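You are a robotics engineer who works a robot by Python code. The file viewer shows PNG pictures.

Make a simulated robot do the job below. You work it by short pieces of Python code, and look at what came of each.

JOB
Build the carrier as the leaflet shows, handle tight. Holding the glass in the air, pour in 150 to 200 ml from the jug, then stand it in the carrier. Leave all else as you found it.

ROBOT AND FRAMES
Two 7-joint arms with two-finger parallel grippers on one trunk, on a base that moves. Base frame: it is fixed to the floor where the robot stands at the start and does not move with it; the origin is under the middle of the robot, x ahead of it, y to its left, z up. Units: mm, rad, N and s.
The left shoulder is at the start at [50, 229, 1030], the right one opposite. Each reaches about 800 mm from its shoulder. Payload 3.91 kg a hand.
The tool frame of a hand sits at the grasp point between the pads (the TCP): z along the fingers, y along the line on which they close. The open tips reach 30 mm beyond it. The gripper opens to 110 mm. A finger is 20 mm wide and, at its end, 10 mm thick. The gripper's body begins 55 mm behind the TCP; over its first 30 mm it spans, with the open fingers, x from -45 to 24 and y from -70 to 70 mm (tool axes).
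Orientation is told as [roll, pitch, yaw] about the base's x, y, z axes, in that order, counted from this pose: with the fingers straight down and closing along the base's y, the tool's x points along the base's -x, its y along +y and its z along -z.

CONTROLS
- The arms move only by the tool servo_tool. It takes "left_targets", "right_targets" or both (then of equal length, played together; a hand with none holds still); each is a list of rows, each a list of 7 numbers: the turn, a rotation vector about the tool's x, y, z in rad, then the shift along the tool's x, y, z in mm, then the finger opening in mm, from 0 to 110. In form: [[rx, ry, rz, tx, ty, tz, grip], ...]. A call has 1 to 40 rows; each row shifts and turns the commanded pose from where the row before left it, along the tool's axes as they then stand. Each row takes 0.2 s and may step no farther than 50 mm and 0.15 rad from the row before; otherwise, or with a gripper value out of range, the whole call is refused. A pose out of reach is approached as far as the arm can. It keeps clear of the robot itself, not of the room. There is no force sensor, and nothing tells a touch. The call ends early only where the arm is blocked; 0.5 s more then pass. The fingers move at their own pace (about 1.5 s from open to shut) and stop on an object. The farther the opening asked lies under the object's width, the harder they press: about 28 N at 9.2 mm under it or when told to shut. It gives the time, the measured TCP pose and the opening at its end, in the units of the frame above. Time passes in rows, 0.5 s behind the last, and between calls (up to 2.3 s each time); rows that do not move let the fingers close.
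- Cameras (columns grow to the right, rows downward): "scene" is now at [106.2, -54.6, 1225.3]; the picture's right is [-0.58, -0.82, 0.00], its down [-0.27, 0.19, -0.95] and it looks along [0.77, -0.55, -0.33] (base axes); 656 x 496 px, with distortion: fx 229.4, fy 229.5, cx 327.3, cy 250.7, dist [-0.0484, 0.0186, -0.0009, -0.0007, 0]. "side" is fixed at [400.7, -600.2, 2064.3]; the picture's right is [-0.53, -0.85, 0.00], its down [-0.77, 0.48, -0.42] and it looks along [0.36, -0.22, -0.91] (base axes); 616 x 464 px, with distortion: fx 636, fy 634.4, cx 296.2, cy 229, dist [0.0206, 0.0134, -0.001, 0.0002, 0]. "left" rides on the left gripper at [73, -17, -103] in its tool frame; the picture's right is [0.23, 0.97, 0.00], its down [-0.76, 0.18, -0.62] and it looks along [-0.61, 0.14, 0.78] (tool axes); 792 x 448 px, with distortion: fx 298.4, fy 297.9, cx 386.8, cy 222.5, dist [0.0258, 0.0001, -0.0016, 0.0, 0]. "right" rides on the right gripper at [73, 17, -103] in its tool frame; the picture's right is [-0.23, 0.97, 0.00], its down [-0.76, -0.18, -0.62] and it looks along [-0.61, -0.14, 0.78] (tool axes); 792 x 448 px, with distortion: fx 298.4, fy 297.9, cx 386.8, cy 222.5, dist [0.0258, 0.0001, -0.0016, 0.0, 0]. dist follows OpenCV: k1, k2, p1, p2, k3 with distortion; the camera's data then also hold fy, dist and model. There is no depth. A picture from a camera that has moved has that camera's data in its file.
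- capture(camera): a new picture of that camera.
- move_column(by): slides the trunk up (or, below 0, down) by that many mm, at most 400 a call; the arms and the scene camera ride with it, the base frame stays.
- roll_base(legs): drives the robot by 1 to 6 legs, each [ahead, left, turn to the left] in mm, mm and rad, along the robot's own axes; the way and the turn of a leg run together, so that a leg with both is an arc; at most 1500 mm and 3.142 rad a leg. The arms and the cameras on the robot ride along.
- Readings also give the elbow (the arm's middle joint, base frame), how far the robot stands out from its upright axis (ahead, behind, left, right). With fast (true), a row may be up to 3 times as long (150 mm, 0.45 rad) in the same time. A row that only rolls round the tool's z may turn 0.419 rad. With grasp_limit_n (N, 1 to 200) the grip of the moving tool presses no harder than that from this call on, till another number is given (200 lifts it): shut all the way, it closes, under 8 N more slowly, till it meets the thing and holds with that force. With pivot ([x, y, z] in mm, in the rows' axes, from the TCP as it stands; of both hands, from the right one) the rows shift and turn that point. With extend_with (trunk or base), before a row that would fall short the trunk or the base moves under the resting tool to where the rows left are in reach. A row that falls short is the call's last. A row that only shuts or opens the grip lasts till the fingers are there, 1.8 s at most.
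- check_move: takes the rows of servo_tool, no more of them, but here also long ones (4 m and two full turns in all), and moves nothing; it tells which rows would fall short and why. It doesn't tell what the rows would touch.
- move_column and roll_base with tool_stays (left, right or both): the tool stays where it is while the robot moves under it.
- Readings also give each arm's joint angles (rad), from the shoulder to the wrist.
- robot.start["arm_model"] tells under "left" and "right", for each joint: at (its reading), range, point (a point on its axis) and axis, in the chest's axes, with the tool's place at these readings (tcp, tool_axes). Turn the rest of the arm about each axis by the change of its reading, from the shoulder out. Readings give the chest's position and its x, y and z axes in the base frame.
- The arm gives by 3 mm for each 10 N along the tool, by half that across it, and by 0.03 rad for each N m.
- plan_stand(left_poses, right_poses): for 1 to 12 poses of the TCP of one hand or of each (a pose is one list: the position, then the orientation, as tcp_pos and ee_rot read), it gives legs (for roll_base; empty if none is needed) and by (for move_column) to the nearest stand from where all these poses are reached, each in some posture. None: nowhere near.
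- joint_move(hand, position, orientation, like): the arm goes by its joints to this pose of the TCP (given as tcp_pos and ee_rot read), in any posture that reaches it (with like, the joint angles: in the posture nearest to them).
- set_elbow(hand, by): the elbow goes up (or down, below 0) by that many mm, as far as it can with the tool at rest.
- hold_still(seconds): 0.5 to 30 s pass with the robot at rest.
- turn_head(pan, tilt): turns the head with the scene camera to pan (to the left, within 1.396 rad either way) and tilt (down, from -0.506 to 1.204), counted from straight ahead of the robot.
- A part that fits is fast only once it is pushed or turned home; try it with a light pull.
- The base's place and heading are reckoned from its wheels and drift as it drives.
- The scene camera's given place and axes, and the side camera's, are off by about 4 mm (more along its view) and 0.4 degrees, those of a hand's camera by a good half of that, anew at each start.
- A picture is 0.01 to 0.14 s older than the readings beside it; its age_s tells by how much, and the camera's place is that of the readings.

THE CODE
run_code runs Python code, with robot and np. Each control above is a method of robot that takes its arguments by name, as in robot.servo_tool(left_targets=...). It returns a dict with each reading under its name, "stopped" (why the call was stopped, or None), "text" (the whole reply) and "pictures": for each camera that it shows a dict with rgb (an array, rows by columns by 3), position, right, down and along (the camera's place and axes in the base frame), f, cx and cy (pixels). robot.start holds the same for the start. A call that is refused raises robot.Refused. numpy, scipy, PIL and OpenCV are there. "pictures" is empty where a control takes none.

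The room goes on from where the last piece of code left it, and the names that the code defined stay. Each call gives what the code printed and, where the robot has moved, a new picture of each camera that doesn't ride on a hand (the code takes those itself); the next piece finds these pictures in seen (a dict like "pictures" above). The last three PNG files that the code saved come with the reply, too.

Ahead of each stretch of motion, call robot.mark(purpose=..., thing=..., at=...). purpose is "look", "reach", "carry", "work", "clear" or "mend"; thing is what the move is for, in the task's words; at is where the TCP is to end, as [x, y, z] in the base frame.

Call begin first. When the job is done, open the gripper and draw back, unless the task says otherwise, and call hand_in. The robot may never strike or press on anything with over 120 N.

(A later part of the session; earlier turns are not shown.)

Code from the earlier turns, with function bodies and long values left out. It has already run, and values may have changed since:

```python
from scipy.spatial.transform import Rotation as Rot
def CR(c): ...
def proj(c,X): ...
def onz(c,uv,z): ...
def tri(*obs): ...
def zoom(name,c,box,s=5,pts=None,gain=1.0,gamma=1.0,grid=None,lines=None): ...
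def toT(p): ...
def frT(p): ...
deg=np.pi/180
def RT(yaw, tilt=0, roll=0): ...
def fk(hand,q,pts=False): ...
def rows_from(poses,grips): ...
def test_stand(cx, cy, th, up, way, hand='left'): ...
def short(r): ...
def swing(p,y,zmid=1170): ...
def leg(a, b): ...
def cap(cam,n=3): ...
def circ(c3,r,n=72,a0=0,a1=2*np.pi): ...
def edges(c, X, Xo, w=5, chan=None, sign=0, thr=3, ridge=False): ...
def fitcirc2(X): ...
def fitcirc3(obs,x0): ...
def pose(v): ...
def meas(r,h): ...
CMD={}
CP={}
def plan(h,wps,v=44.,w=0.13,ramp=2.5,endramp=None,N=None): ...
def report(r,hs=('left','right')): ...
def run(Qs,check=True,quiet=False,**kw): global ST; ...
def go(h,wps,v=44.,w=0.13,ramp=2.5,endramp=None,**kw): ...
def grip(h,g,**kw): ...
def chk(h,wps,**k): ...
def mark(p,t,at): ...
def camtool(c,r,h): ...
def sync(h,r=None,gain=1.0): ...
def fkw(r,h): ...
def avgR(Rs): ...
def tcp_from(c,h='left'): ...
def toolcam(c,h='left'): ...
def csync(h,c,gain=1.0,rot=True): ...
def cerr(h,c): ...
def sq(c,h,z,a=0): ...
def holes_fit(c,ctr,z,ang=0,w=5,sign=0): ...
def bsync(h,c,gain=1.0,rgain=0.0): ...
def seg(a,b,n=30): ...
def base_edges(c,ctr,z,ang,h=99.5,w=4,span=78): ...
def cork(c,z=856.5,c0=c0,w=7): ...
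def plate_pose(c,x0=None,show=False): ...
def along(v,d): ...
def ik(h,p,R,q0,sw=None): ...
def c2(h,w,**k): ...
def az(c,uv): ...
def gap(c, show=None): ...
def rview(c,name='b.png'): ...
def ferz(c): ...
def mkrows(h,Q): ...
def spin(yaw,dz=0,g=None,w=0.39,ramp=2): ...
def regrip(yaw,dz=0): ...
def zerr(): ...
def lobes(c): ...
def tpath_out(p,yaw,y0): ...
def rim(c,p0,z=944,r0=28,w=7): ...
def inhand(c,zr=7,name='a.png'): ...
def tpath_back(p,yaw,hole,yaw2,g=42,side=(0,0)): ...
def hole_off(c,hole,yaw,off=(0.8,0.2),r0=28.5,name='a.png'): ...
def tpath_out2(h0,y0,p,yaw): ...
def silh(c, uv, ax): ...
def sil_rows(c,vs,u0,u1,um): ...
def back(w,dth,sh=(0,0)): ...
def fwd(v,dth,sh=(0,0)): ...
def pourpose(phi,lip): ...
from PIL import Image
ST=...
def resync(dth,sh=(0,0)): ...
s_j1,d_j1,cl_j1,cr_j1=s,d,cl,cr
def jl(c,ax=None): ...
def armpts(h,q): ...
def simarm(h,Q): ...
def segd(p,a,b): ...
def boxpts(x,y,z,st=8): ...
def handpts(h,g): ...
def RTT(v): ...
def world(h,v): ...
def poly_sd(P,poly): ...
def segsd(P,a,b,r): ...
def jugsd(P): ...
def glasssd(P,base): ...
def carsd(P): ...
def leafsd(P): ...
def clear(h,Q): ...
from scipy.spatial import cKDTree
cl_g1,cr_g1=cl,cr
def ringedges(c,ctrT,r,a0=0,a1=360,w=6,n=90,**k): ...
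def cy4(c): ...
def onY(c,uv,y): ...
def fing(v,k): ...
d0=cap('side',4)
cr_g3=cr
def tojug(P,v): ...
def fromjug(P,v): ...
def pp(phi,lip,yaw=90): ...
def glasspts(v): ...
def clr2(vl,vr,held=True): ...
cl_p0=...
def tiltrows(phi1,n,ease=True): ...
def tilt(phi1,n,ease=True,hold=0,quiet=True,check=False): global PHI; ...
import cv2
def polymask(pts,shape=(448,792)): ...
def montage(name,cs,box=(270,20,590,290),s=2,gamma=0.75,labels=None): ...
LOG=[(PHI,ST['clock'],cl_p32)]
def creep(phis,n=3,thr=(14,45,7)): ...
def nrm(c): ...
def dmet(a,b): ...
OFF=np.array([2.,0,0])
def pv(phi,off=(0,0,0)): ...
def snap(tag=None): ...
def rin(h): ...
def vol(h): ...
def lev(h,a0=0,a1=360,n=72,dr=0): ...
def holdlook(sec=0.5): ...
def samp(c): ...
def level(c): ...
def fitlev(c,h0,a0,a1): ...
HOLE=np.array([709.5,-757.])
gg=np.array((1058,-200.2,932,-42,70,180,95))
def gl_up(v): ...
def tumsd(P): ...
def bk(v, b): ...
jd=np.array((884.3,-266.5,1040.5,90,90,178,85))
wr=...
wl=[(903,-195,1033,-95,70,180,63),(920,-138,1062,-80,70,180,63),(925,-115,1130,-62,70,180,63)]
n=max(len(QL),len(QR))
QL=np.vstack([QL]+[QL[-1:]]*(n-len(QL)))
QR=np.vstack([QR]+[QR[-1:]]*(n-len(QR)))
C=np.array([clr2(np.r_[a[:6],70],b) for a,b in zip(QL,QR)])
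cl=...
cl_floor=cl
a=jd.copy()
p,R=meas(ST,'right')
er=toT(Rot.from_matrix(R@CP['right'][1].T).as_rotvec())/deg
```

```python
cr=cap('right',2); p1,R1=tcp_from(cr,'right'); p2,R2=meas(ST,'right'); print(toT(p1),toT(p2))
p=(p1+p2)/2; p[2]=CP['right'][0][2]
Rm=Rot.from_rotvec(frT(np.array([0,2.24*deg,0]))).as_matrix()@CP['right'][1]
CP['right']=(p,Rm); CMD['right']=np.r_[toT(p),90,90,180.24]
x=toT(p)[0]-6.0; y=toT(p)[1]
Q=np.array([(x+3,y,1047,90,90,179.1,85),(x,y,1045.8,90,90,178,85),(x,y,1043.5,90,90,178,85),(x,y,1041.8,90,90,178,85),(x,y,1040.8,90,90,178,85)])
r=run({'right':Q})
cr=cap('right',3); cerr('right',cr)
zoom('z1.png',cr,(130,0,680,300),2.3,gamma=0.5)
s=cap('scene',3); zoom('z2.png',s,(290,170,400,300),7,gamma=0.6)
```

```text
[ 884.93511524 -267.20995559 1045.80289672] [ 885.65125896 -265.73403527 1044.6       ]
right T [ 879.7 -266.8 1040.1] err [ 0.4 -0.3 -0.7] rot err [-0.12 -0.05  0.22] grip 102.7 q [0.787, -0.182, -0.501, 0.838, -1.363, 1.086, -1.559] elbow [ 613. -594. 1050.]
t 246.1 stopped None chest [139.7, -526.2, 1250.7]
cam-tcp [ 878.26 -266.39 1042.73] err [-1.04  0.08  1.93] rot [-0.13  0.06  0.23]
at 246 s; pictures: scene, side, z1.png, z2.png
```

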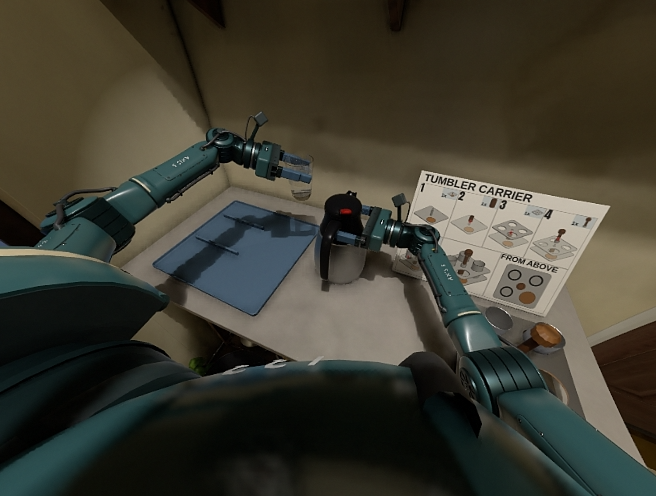

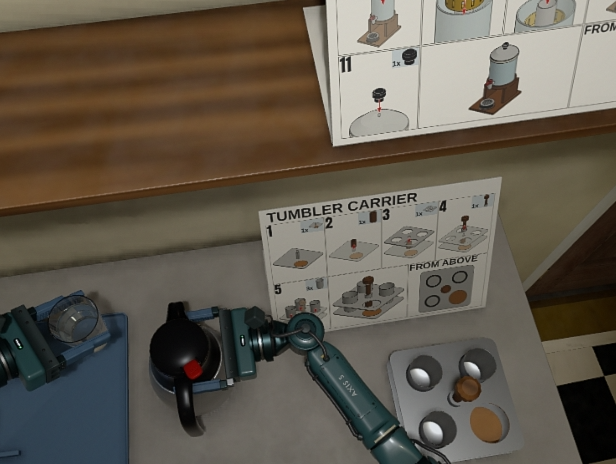

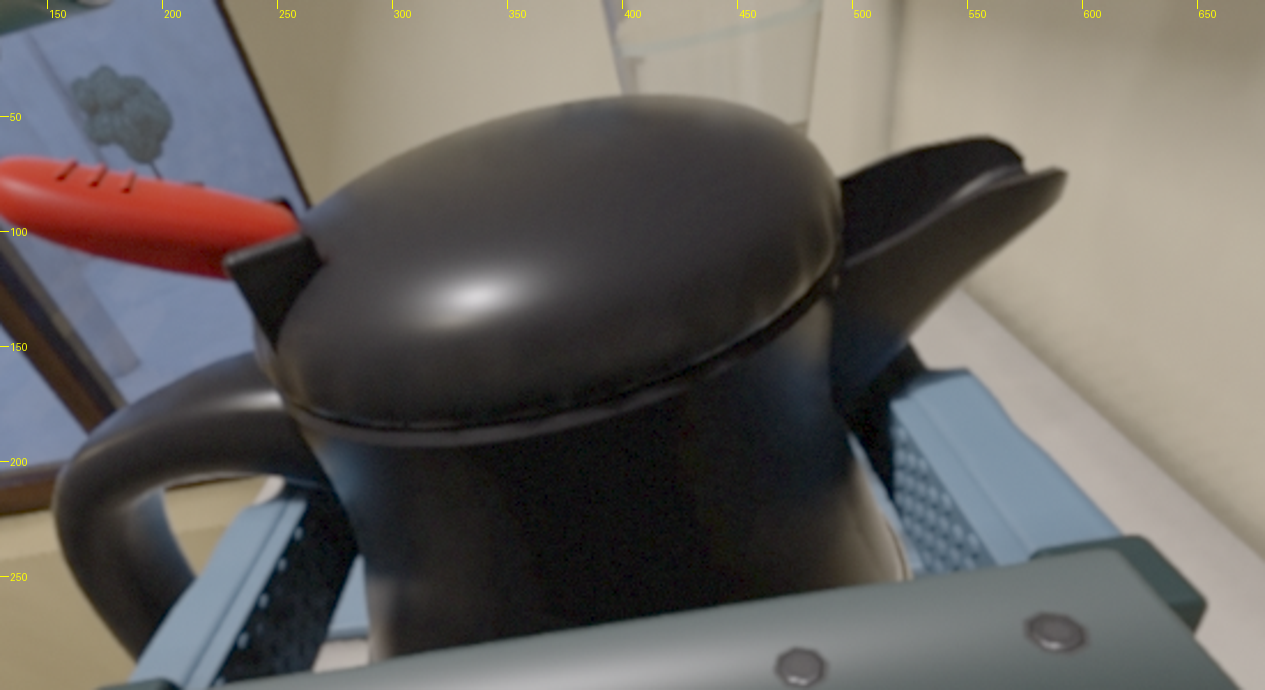

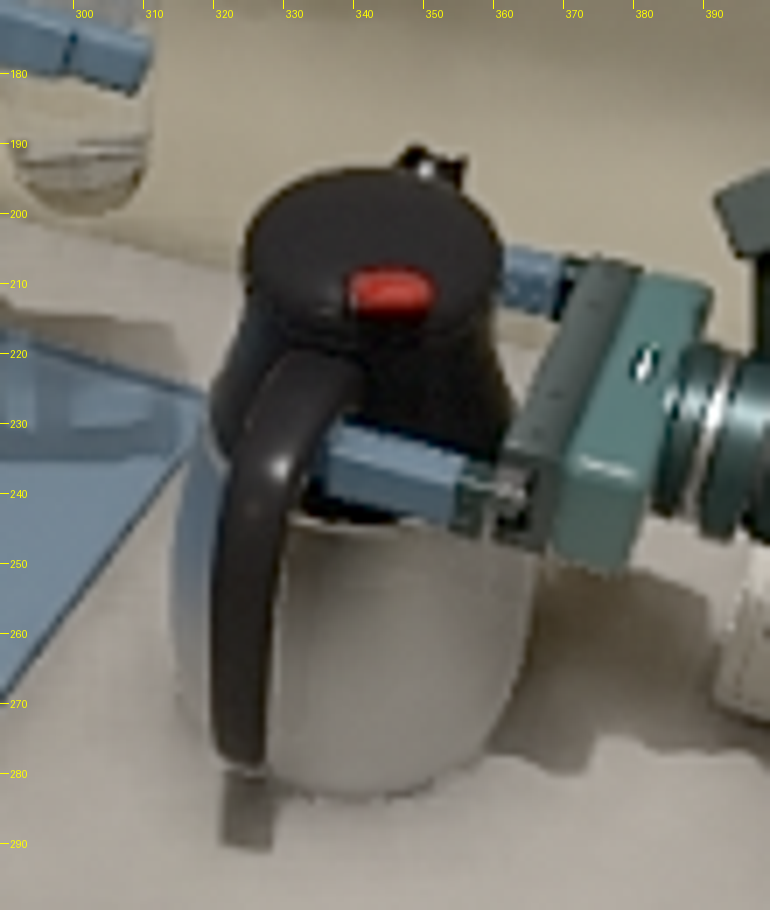

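```python
xj,yj=CMD['right'][:2]
rest=(660,-760,1150,35,60,180,110)
def both(wl,wr,nl=None):
    QL=plan('left',wl); QR=plan('right',wr)
    n=40; 
    QL=QL[np.linspace(0,len(QL)-1,min(len(QL),30)).round().astype(int)]
    QL=np.vstack([[np.r_[CMD['left'],63]]*8,QL]); QR=QR[np.linspace(0,len(QR)-1,10).round().astype(int)]
    QR=np.vstack([QR]+[QR[-1:]]*(len(QL)-len(QR)))
    return robot.check_move(left_targets=mkrows('left',QL),right_targets=mkrows('right',QR))['text']
wr=[(xj,-385,1042,90,88,180,110),(830,-510,1115,72,70,180,110),rest]
for b in[(200,-900,0),(200,-850,0),(250,-850,0),(200,-800,0),(250,-800,0),(250,-750,0),(300,-750,0),(200,-700,0),(250,-700,0),(250,-650,0),(200,-800,-0.25),(200,-700,-0.25),(200,-650,-0.4)]:
    A=bk((*HOLE,1225,20,70,180,63),b); B=bk((*HOLE,925,20,70,180,63),b)
    w=[(900,-150,1215,-40,70,180,63),A,B]
    print(b,A[:4].round(),both(w,wr)[:170])
```

```text
(200, -900, 0) [ 844. -289. 1225.   20.] every row is in reach
(200, -850, 0) [ 844. -339. 1225.   20.] every row is in reach
(250, -850, 0) [ 794. -339. 1225.   20.] every row is in reach
(200, -800, 0) [ 844. -389. 1225.   20.] every row is in reach
(250, -800, 0) [ 794. -389. 1225.   20.] every row is in reach
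(250, -750, 0) [ 794. -439. 1225.   20.] every row is in reach
(300, -750, 0) [ 744. -439. 1225.   20.] every row is in reach
(200, -700, 0) [ 844. -489. 1225.   20.] every row is in reach
(250, -700, 0) [ 794. -489. 1225.   20.] every row is in reach
(250, -650, 0) [ 794. -539. 1225.   20.] every row is in reach
(200, -800, -0.25) [ 817. -264. 1225.   34.] every row is in reach
(200, -700, -0.25) [ 842. -361. 1225.   34.] every row is in reach
(200, -650, -0.4) [ 845. -332. 1225.   43.] every row is in reach
at 246 s; pictures: scene, side
```

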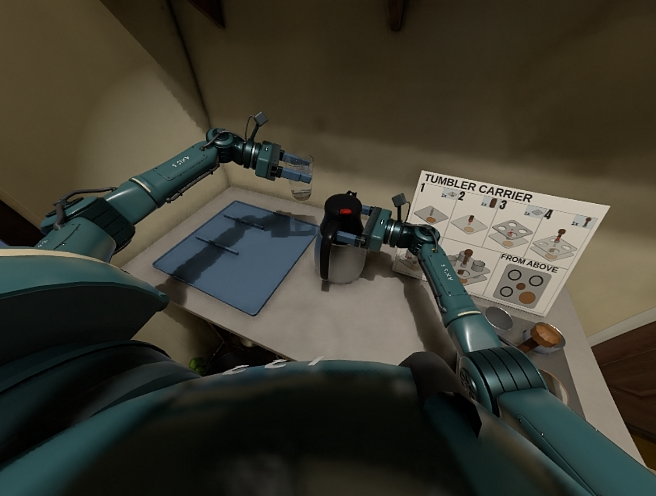

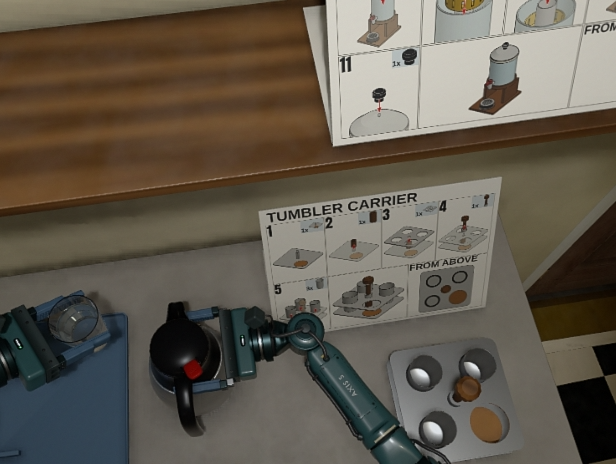

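```python
b=(230,-790,0)
for dv in[(0,0,0,12,0),(0,0,-15,0,8),(-30,0,0,0,0),(0,30,0,0,0),(0,-30,0,0,0)]:
    A=bk((*HOLE,1150,20,70,180,63),b); B=bk((*HOLE,934,20,70,180,63),b); B[:5]+=dv
    print(dv,both([(900,-170,1220,-40,70,180,63),(850,-300,1220,0,70,180,63),A,B],wr)[:150])
mark('clear','jug',(xj,-385,1042))
r=run({'right':np.array([(xj,yj,1040.8,90,90,178,110)])},quiet=True)
r=run({'right':np.array([(xj,yj-1.5,1038.3,90,90,178,110)])})
cr=cap('right',4); cerr('right',cr)
montage('z1.png',[cr,cr_g3],box=(130,0,680,300),s=1.3,gamma=0.5)
zoom('z2.png',cr,(130,0,680,300),2.3,gamma=0.5)
```

```text
(0, 0, 0, 12, 0) every row is in reach
(0, 0, -15, 0, 8) every row is in reach
(-30, 0, 0, 0, 0) every row is in reach
(0, 30, 0, 0, 0) every row is in reach
(0, -30, 0, 0, 0) every row is in reach
right T [ 880.  -266.6 1037. ] err [ 0.8  1.4 -1.3] rot err [-0.22 -2.05  0.16] grip 110.2 q [0.787, -0.183, -0.499, 0.82, -1.361, 1.089, -1.609] elbow [ 612. -591. 1050.]
t 247.4 stopped None chest [139.4, -527.1, 1251.1]
cam-tcp [ 878.93 -268.98 1038.49] err [-0.36 -1.01  0.19] rot [-0.26 -2.14  0.25]
at 247 s; pictures: scene, side, z1.png, z2.png
```

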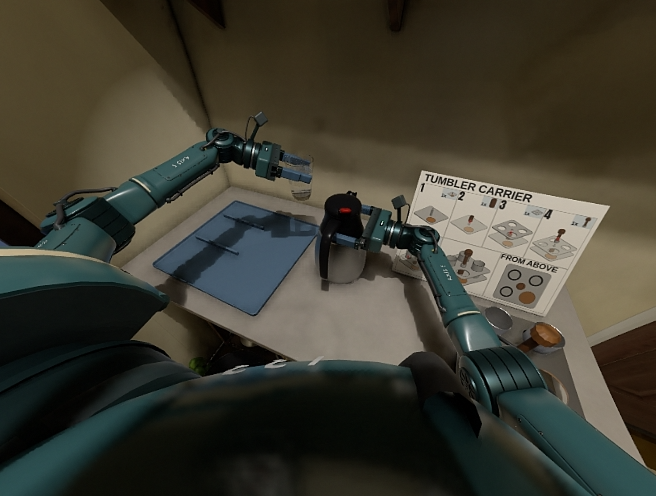

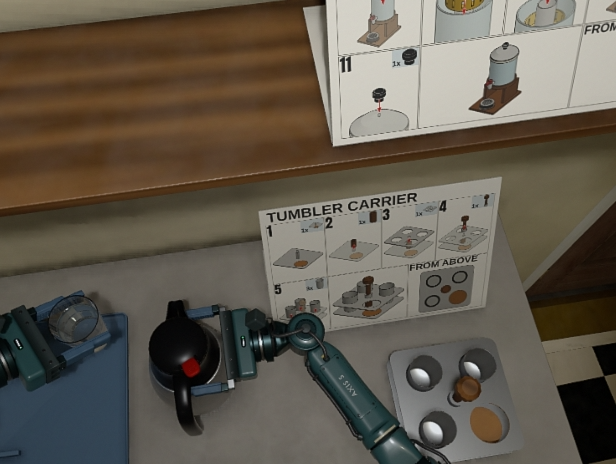

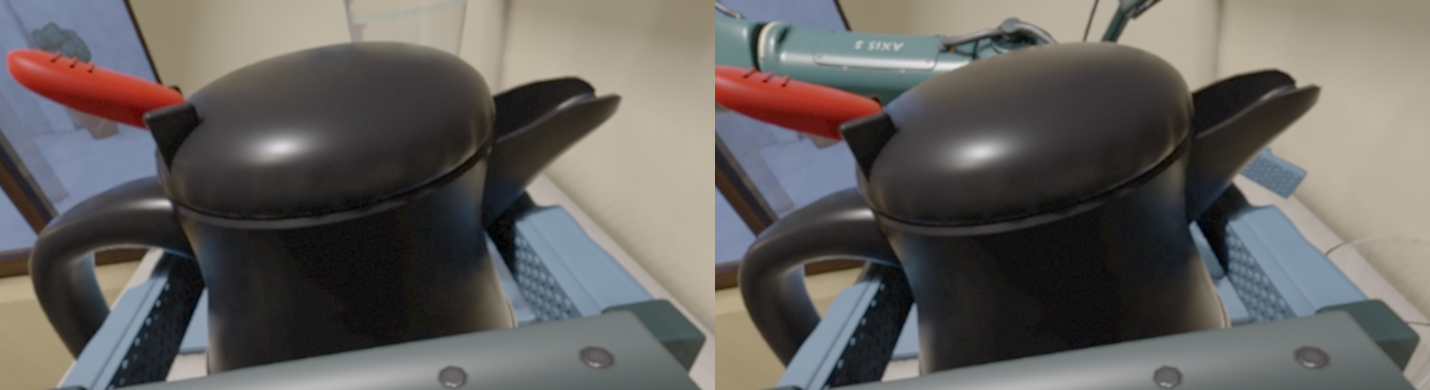

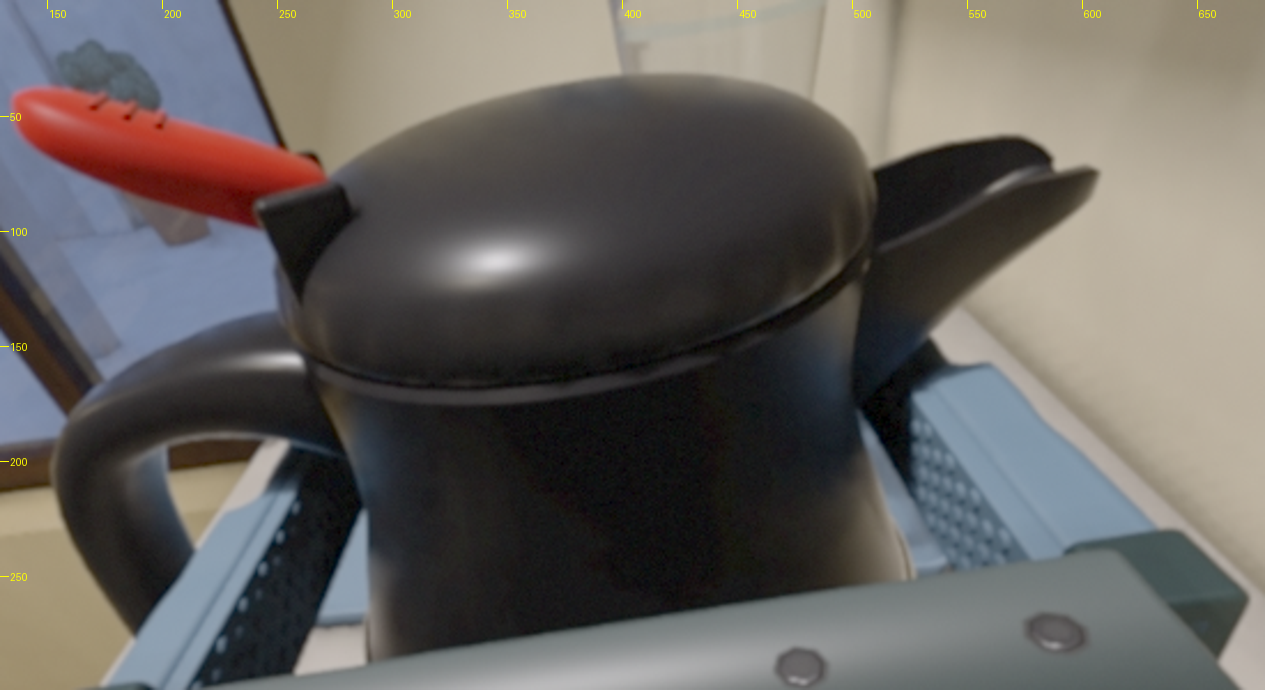

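```python
CP['right']=(CP['right'][0],Rot.from_rotvec(frT(np.array([0,-2.1*deg,0]))).as_matrix()@CP['right'][1]); CMD['right'][5]=175.9
Q0=np.array([(xj,yj-4,1038.5,90,90,177.3,110),(xj,yj-13,1038.6,90,90,178,110),(xj,yj-28,1038.6,90,90,178,110),(xj,yj-50,1039,90,90,178,110)])
sv=CMD['right'].copy(); CMD['right']=Q0[-1,:6].copy()
Q1=plan('right',[(xj-1,-385,1048,89,85,179,110),(830,-510,1115,72,70,180,110),rest],v=42,ramp=1.2,endramp=2.5); CMD['right']=sv
QR=np.vstack([Q0,Q1])
A=bk((*HOLE,1150,20,70,180,63),b)
wl=[(905,-150,1205,-45,70,180,63),(850,-290,1222,-2,70,180,63),np.r_[A[:2],1185,A[3:]]]
QL=plan('left',wl,v=30,w=0.11,ramp=3,endramp=3); QL=np.vstack([[np.r_[CMD['left'],63]]*3,QL]); n=max(len(QL),len(QR)); print(len(QL),len(QR))
QL=np.vstack([QL]+[QL[-1:]]*(n-len(QL))); QR=np.vstack([QR]+[QR[-1:]]*(n-len(QR)))
JA=np.array([879.8,-251.])
hh=min(cKDTree(np.vstack([world('left',a),gl_up(a)])).query(world('right',c))[0].min() for a,c in zip(QL,QR))
gj=min(jugsd(gl_up(a)-np.r_[JA,0]).min() for a in QL)
cR=clear('right',QR[4:]); cL=clear('left',QL)
print(hh,gj,cR,cL)
if hh>40 and gj>22 and cR['carrier'][0]>40 and cL['jug'][0]>25:
    mark('carry','glass',wl[-1])
    r=run({'left':QL,'right':QR})
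    cl=cap('left',3); zoom('z1.png',cl,(0,0,792,448),1.6,gamma=0.7)
```

```text
21 19
98.55241349253768 29.106962214041346 {'jug': (22, 0), 'glass': (141, 0), 'carrier': (70, 2), 'leaflet': (54, 0)} {'jug': (57, 0), 'glass': (178, 0), 'carrier': (249, 20), 'leaflet': (224, 20)}
left T [ 815.2 -398.2 1185.1] err [1.6 0.9 0.1] rot err [-0.03 -0.03 -0.09] grip 70.2 q [1.758, 0.175, -1.742, 1.986, -2.527, 2.009, 1.986] elbow [ 689. -167. 1308.]
right T [ 661.6 -759.  1151.5] err [1.6 1.  1.5] rot err [-0.39 -0.34  0.29] grip 110.2 q [-0.389, 0.698, 0.929, 2.461, -1.539, 1.372, -0.33] elbow [ 310. -868. 1040.]
t 252.2 stopped None chest [139.1, -526.6, 1253.7]
at 252 s; pictures: scene, side, z1.png
```

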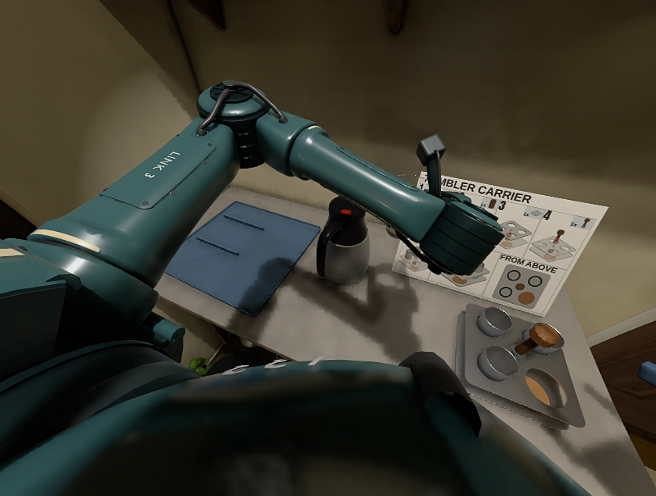

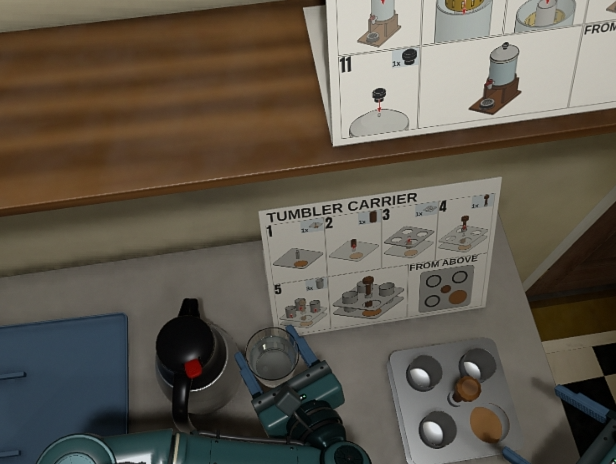

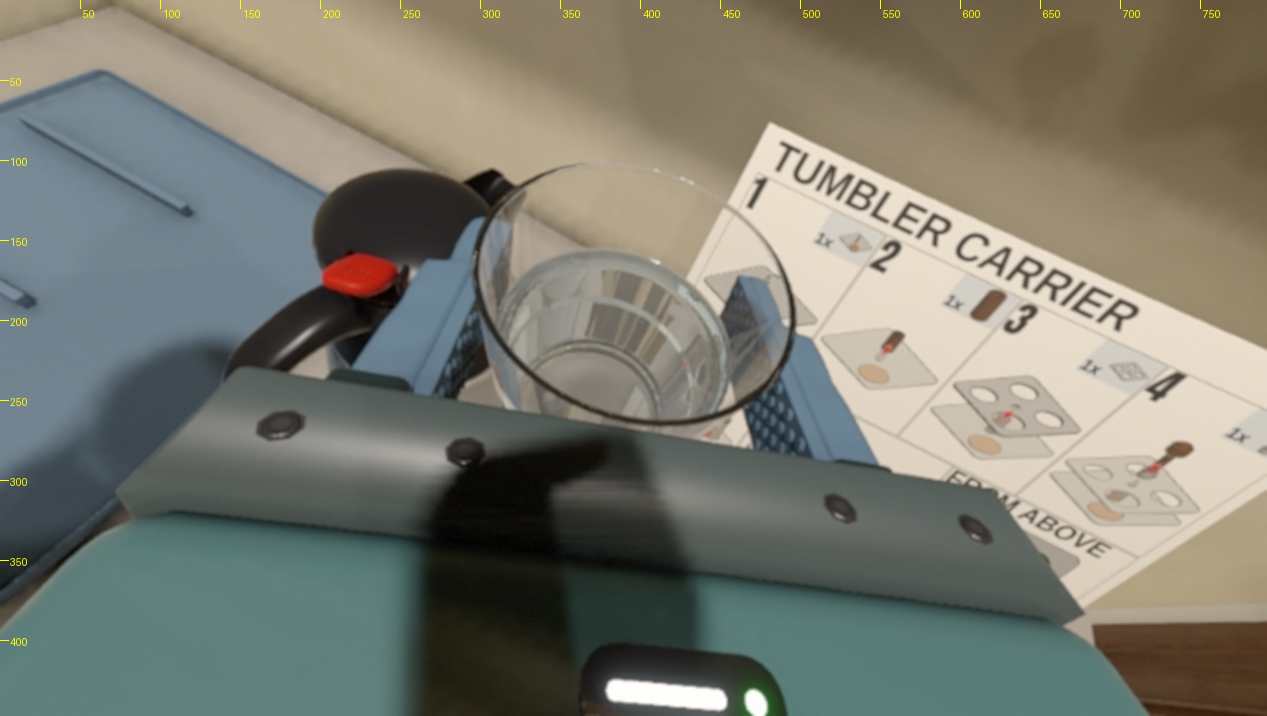

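```python
d=cap('side',6); s=cap('scene',5); cl=cap('left',4)
montage('z1.png',[d0,d],box=(130,280,250,450),s=5.5,gamma=0.6)
montage('z2.png',[s_j1,s],box=(295,175,390,300),s=7,gamma=0.6)
def redc(c,box):
    a=np.asarray(c['rgb'],float)[box[1]:box[3],box[0]:box[2]]; m=(a[...,0]>2.2*a[...,1])&(a[...,0]>50); v,u=np.nonzero(m); return np.array([u.mean()+box[0],v.mean()+box[1]])
for c in(d0,d): print('lever',toT(onz(c,redc(c,(160,340,215,390)),1103)).round(1))
print('lever tri',toT(tri((d,redc(d,(160,340,215,390))),(s,redc(s,(325,195,365,225))),(cl,redc(cl,(190,150,260,195))))[0]))
```

```text
lever [ 843.6 -269.9 1103. ]
lever [ 839.3 -272.  1103. ]
lever tri [ 840.11505223 -273.72239407 1100.3       ]
at 252 s; pictures: z1.png, z2.png
```

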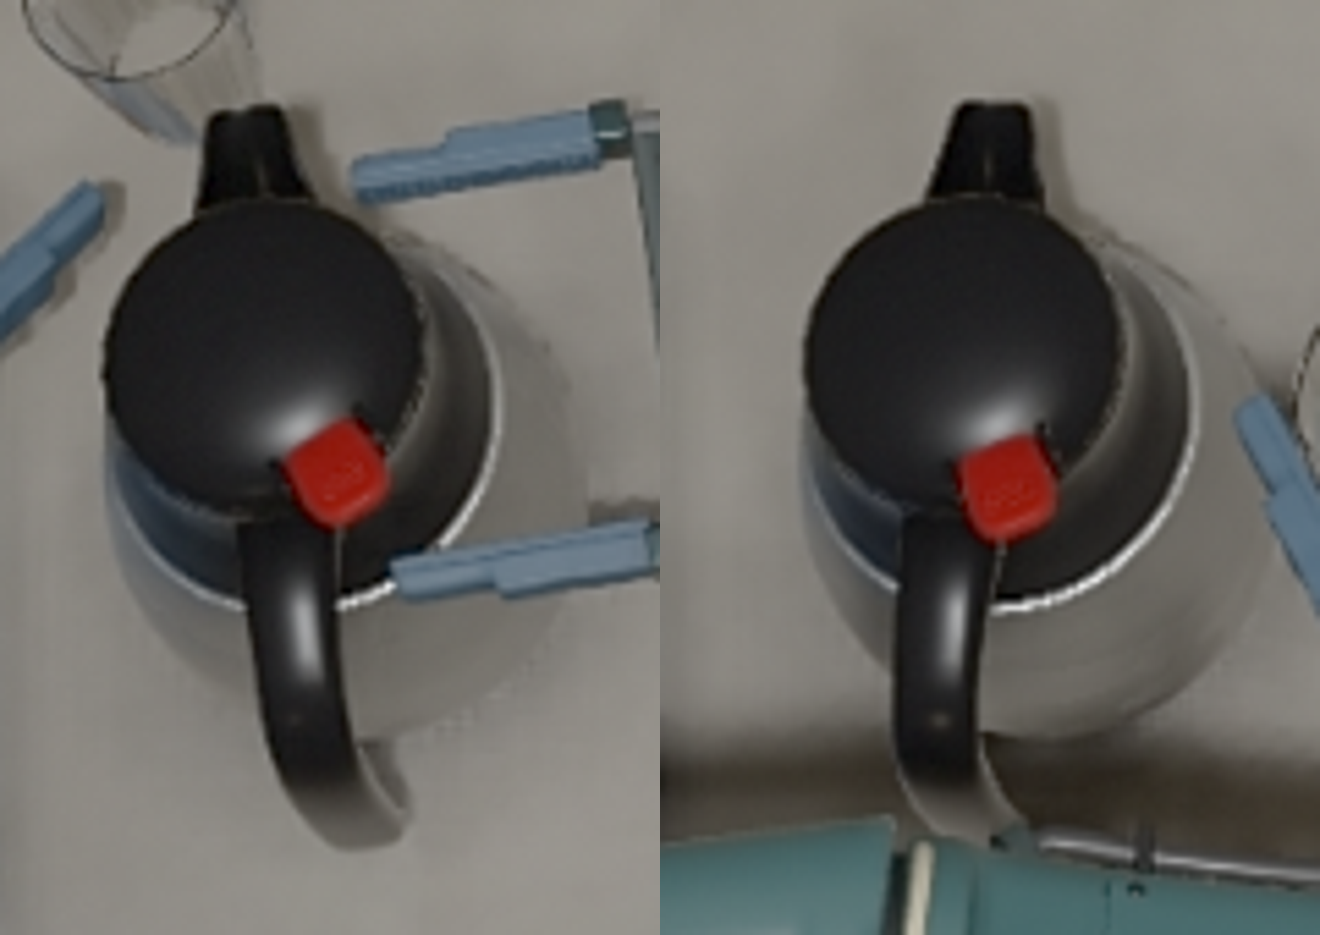

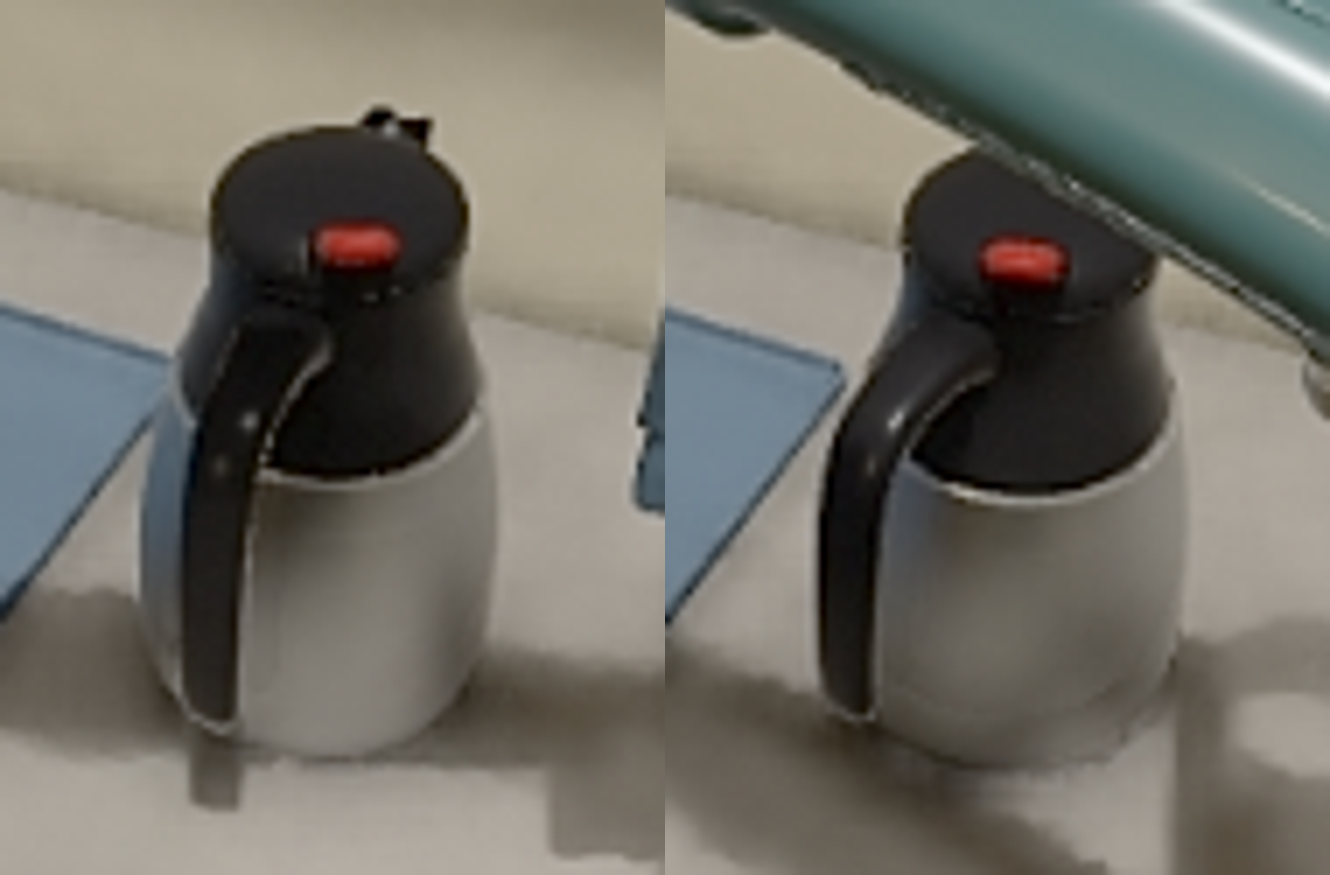

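```python
for nm,c,uv in(('p0',cl_p0,[(722,344),(760,345),(790,400)]),('floor',cl_floor,[(675,390),(730,395)])):
    for z in(0,400,700): print(nm,z,toT(onz(c,np.array(uv,float),z))[:,:2].round().tolist())
cr=cap('right',3)
def floorlines(c):
    L=[]
    for ctr_ in[(230,-790),(282,-611)]:
        X=circ(frT((ctr_[0],ctr_[1],0)),300,60); ok=((X-c['position'])@c['along'])>100
        L.append(proj(c,X[ok]))
    return np.vstack(L)
zoom('z1.png',cl_floor,(500,0,792,448),2.4,gamma=0.6,pts=floorlines(cl_floor))
zoom('z2.png',cl_p0,(400,0,792,448),2.4,gamma=0.6,pts=floorlines(cl_p0))
zoom('z3.png',cl_j1,(0,0,792,448),1.6,gamma=0.6,pts=floorlines(cl_j1))
```

```text
p0 0 [[-930.0, -194.0], [-1152.0, -171.0], [-1093.0, 43.0]]
p0 400 [[-279.0, -190.0], [-423.0, -175.0], [-384.0, -36.0]]
p0 700 [[209.0, -187.0], [124.0, -178.0], [147.0, -95.0]]
floor 0 [[-383.0, -937.0], [-632.0, -1082.0]]
floor 400 [[36.0, -647.0], [-132.0, -745.0]]
floor 700 [[351.0, -429.0], [243.0, -492.0]]
at 252 s; pictures: z1.png, z2.png, z3.png
```

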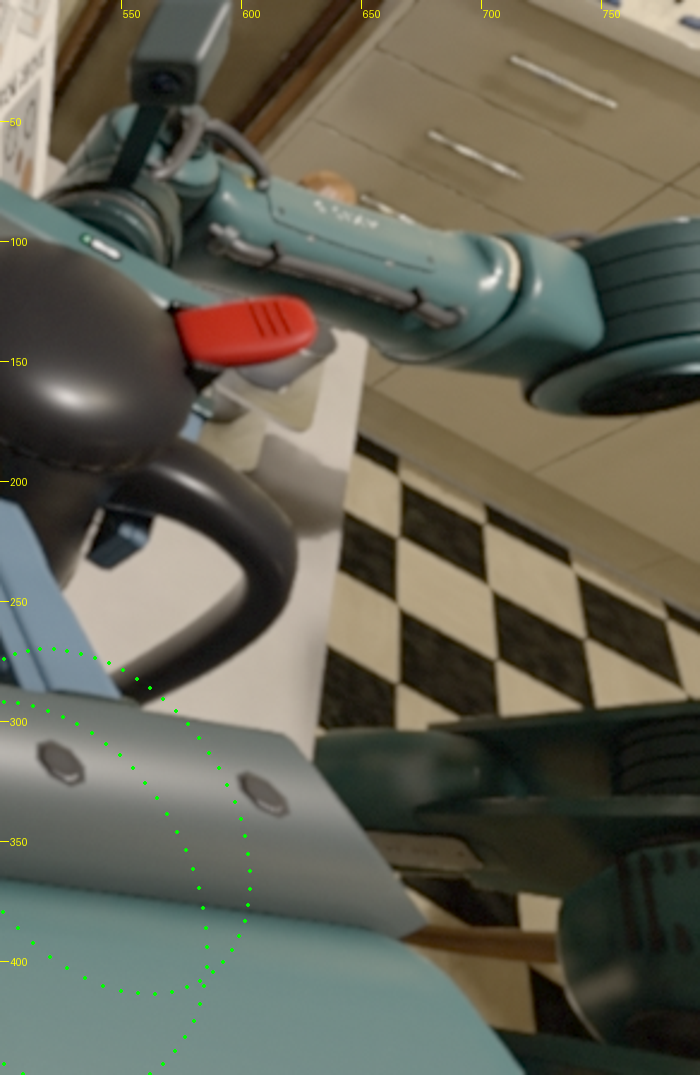

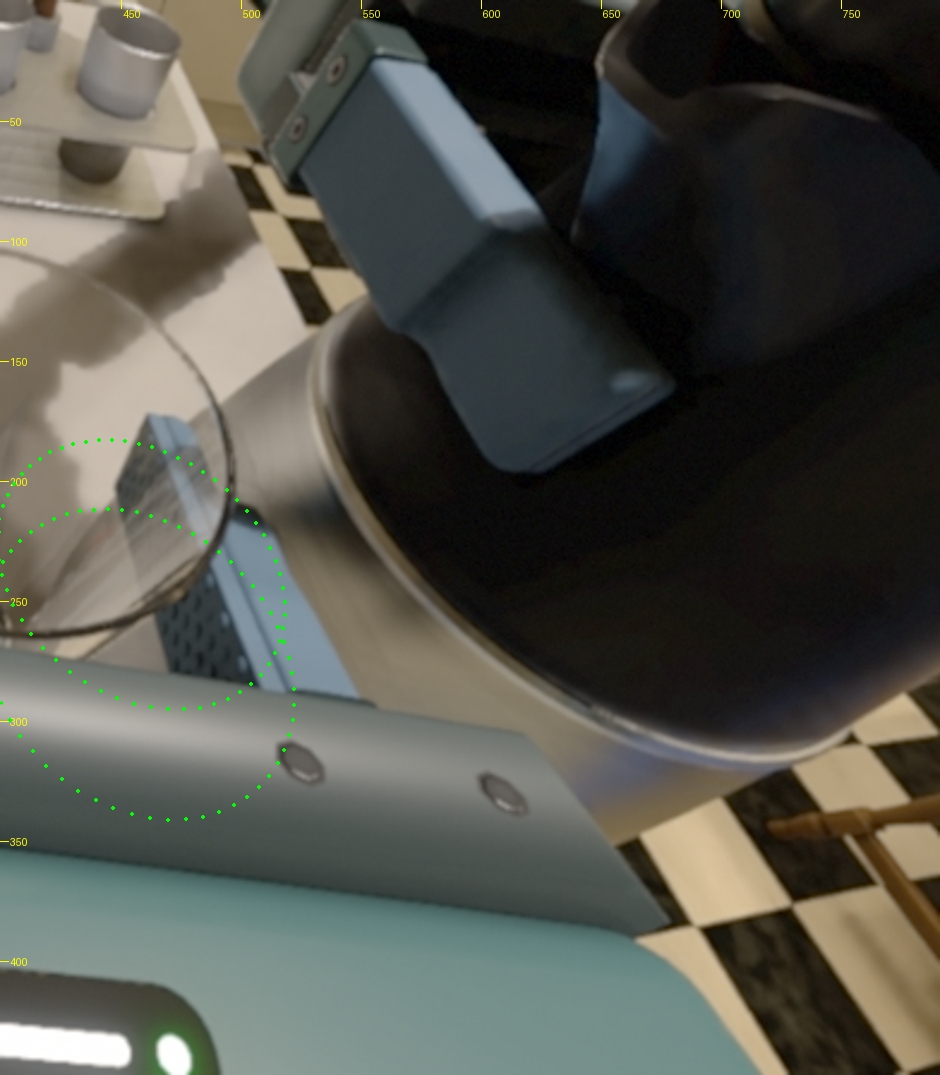

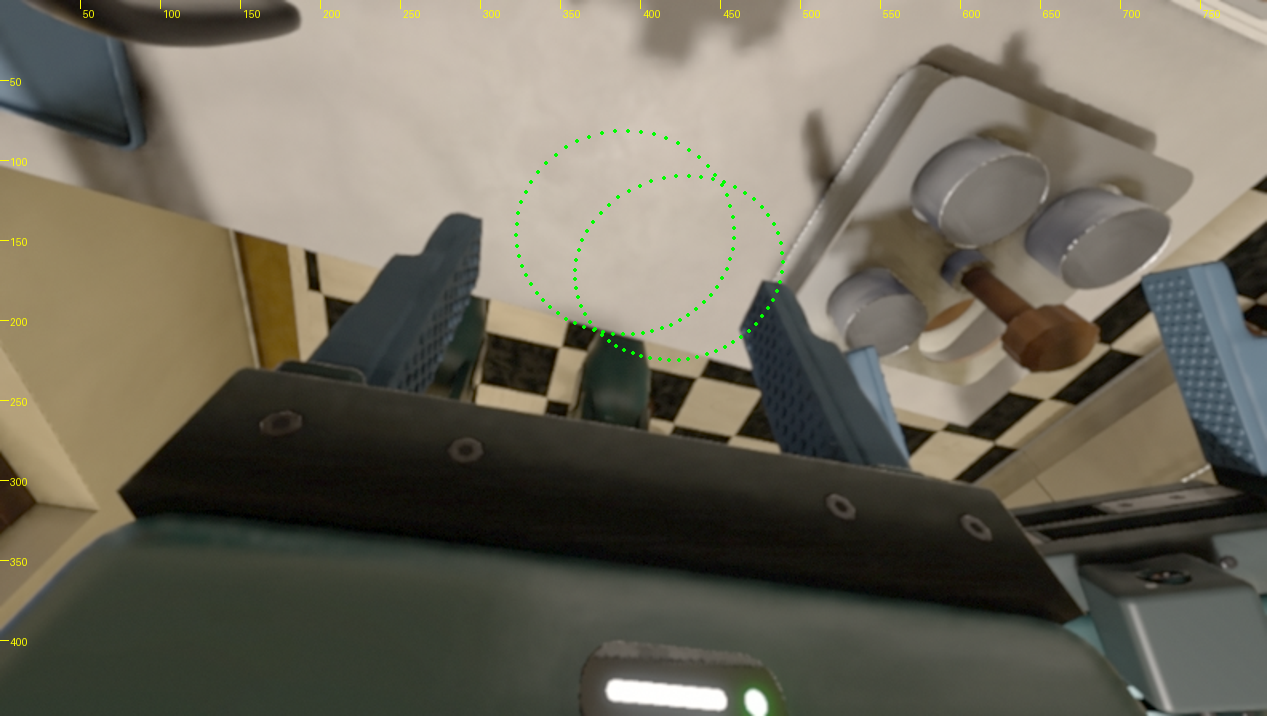

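```python
c=[l[2] for l in LOG if l[0]==82][0]
zoom('z1.png',c,(480,120,792,448),3.5,gamma=0.55,pts=floorlines(c))
print(toT(onz(c,np.array([(619,250),(655,232)],float),0)).round())
zoom('z2.png',cr,(0,0,792,448),1.6,gamma=0.6,pts=floorlines(cr))
zoom('z3.png',cl_g1,(0,0,792,448),1.6,gamma=0.6)
```

```text
[[-656. -680.    0.]
 [-978. -784.    0.]]
at 252 s; pictures: z1.png, z2.png, z3.png
```

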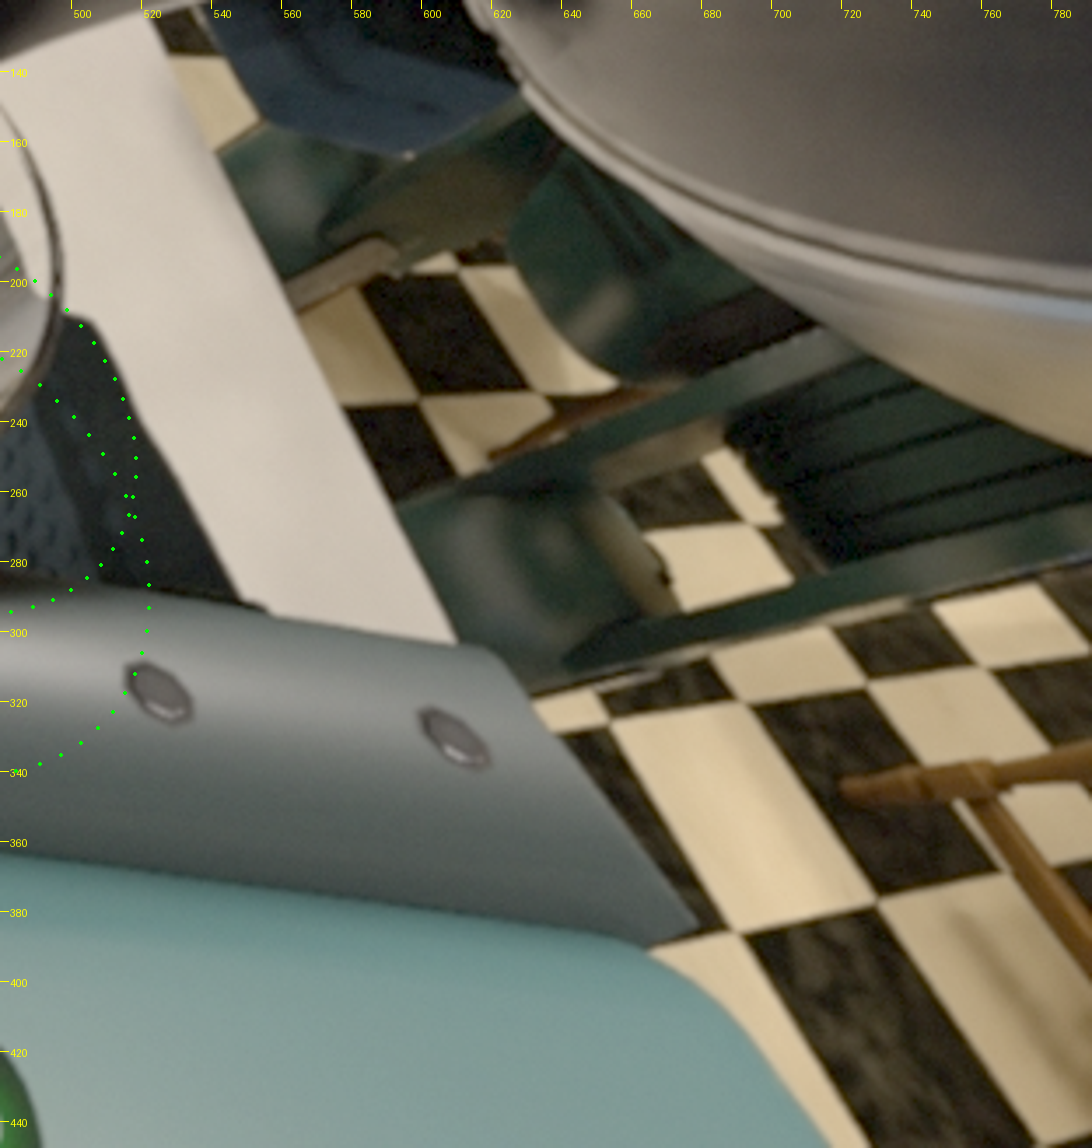

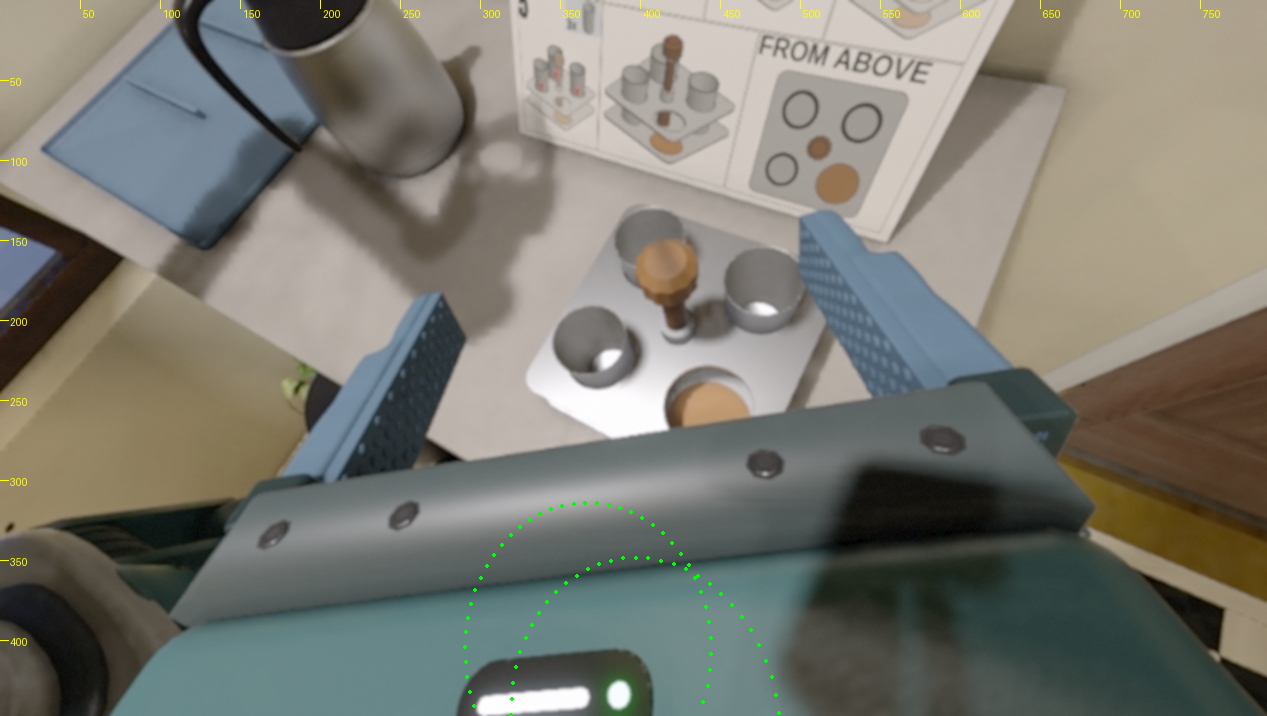

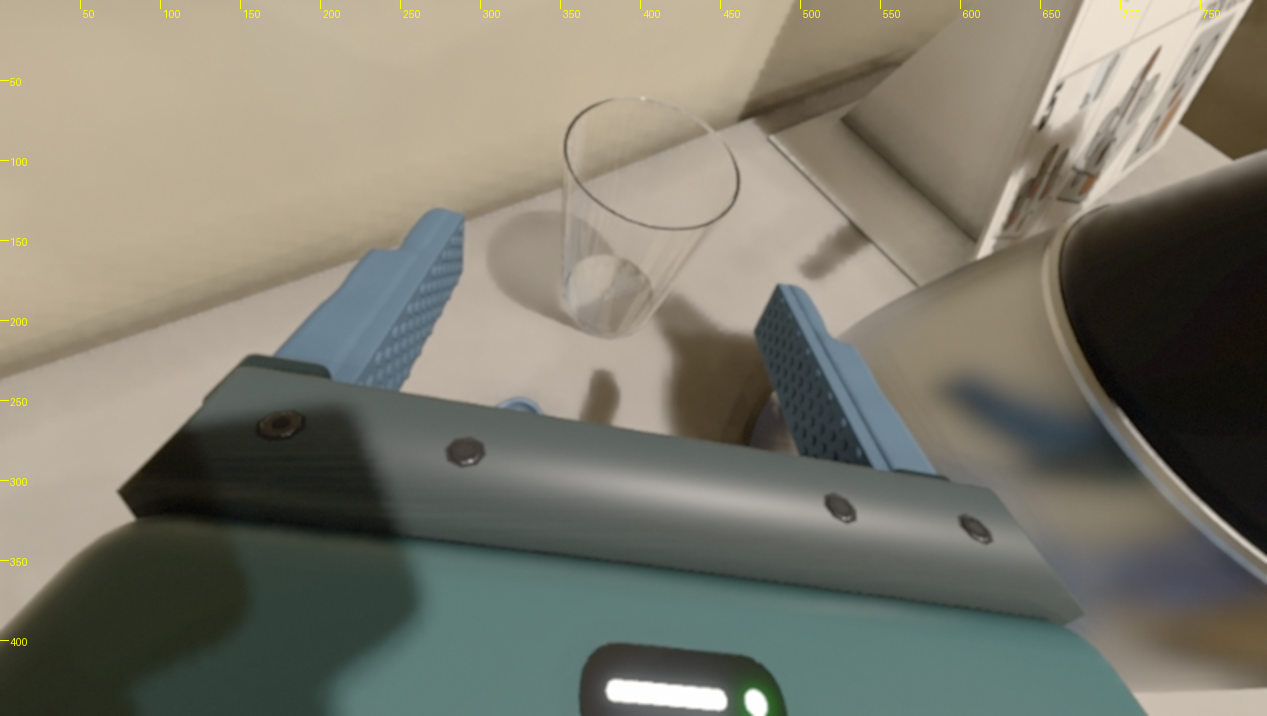

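```python
c=[l[2] for l in LOG if l[0]==82][0]
P1=toT(onz(c,np.array((615,191.)),0))[:2]; O1=toT(c['position'])[:2]; P2=toT(onz(cl_floor,np.array((675,390.)),0))[:2]; O2=toT(cl_floor['position'])[:2]
t=np.linalg.solve(np.c_[P1-O1,-(P2-O2)],O2-O1); legp=O1+t[0]*(P1-O1); print('second leg',legp.round(),np.linalg.norm(legp-np.array(b[:2])).round())
a0=np.array(ST['robot x, y, heading']); pb=frT(np.array([b[0],b[1],0.]))
L=leg(a0,(pb[0],pb[1],a0[2])); print(L)
if np.linalg.norm(legp-np.array(b[:2]))>420:
    mark('carry','glass',(*HOLE,1185))
    r=robot.roll_base(legs=[L]); ST=r; print(r['text'])
    a1=np.array(ST['robot x, y, heading']); resync(a1[2]-a0[2]); ctr=toT(np.r_[a1[:2],0])[:2]; report(ST)
    cl=cap('left',4); zoom('z1.png',cl,(0,0,792,448),1.6,gamma=0.7)
```

```text
second leg [ 179. -548.] 247.0
[-102.29963265179757, -358.3963947750819, 0.0]
at 252 s; pictures: none, as the robot has not moved
```

```python
def floormap(c,xr=(-1100,700),yr=(-1600,200),s=3.):
    xs=np.arange(xr[1],xr[0],-s); ys=np.arange(yr[1],yr[0],-s); X,Y=np.meshgrid(xs,ys,indexing='ij')
    P=frT(np.c_[X.ravel(),Y.ravel(),0*X.ravel()]); Yc=(P-c['position'])@CR(c).T; ok=(Yc[:,2]>50)&(np.hypot(Yc[:,0],Yc[:,1])<2.2*Yc[:,2])
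    uv=np.full((len(P),2),-5.); uv[ok]=proj(c,P[ok])
    im=cv2.remap(np.clip(255*(np.asarray(c['rgb'],float)/255)**.6,0,255).astype('uint8'),uv[:,0].reshape(X.shape).astype('f'),uv[:,1].reshape(X.shape).astype('f'),cv2.INTER_LINEAR)
    T=lambda x,y:(int((yr[1]-y)/s),int((xr[1]-x)/s))
    cv2.circle(im,T(*ctr),int(295/s),(255,255,0),1); cv2.circle(im,T(b[0],b[1]),int(295/s),(0,255,0),1)
    for x in range(-1000,700,500): cv2.putText(im,str(x),T(x,190),0,.4,(0,255,0))
    for y in range(-1500,200,500): cv2.putText(im,str(y),T(660,y),0,.4,(0,255,0))
    return im
Image.fromarray(np.vstack([np.hstack([floormap(c),floormap(cl_floor)]),np.hstack([floormap(cl_j1),floormap(cl_p0)])])).save('z1.png')
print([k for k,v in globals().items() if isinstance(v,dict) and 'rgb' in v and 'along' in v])
```

```text
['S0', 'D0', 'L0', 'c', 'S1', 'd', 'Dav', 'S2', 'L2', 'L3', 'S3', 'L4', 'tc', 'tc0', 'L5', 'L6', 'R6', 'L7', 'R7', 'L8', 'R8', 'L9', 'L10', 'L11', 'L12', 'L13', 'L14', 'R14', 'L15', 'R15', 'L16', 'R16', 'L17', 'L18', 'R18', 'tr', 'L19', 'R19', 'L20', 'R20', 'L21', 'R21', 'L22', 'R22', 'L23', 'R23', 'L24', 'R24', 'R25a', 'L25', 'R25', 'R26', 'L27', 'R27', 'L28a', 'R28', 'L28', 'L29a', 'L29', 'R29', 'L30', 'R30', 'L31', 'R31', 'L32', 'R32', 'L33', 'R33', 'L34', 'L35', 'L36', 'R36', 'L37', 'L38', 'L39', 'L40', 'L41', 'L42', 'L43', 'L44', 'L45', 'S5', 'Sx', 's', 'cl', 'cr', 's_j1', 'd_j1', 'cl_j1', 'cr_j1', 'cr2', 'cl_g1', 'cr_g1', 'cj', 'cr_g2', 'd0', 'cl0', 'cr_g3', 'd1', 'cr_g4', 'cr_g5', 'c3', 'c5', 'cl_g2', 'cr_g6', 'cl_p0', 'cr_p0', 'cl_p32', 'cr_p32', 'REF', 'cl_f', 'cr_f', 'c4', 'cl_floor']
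at 252 s; pictures: z1.png
```

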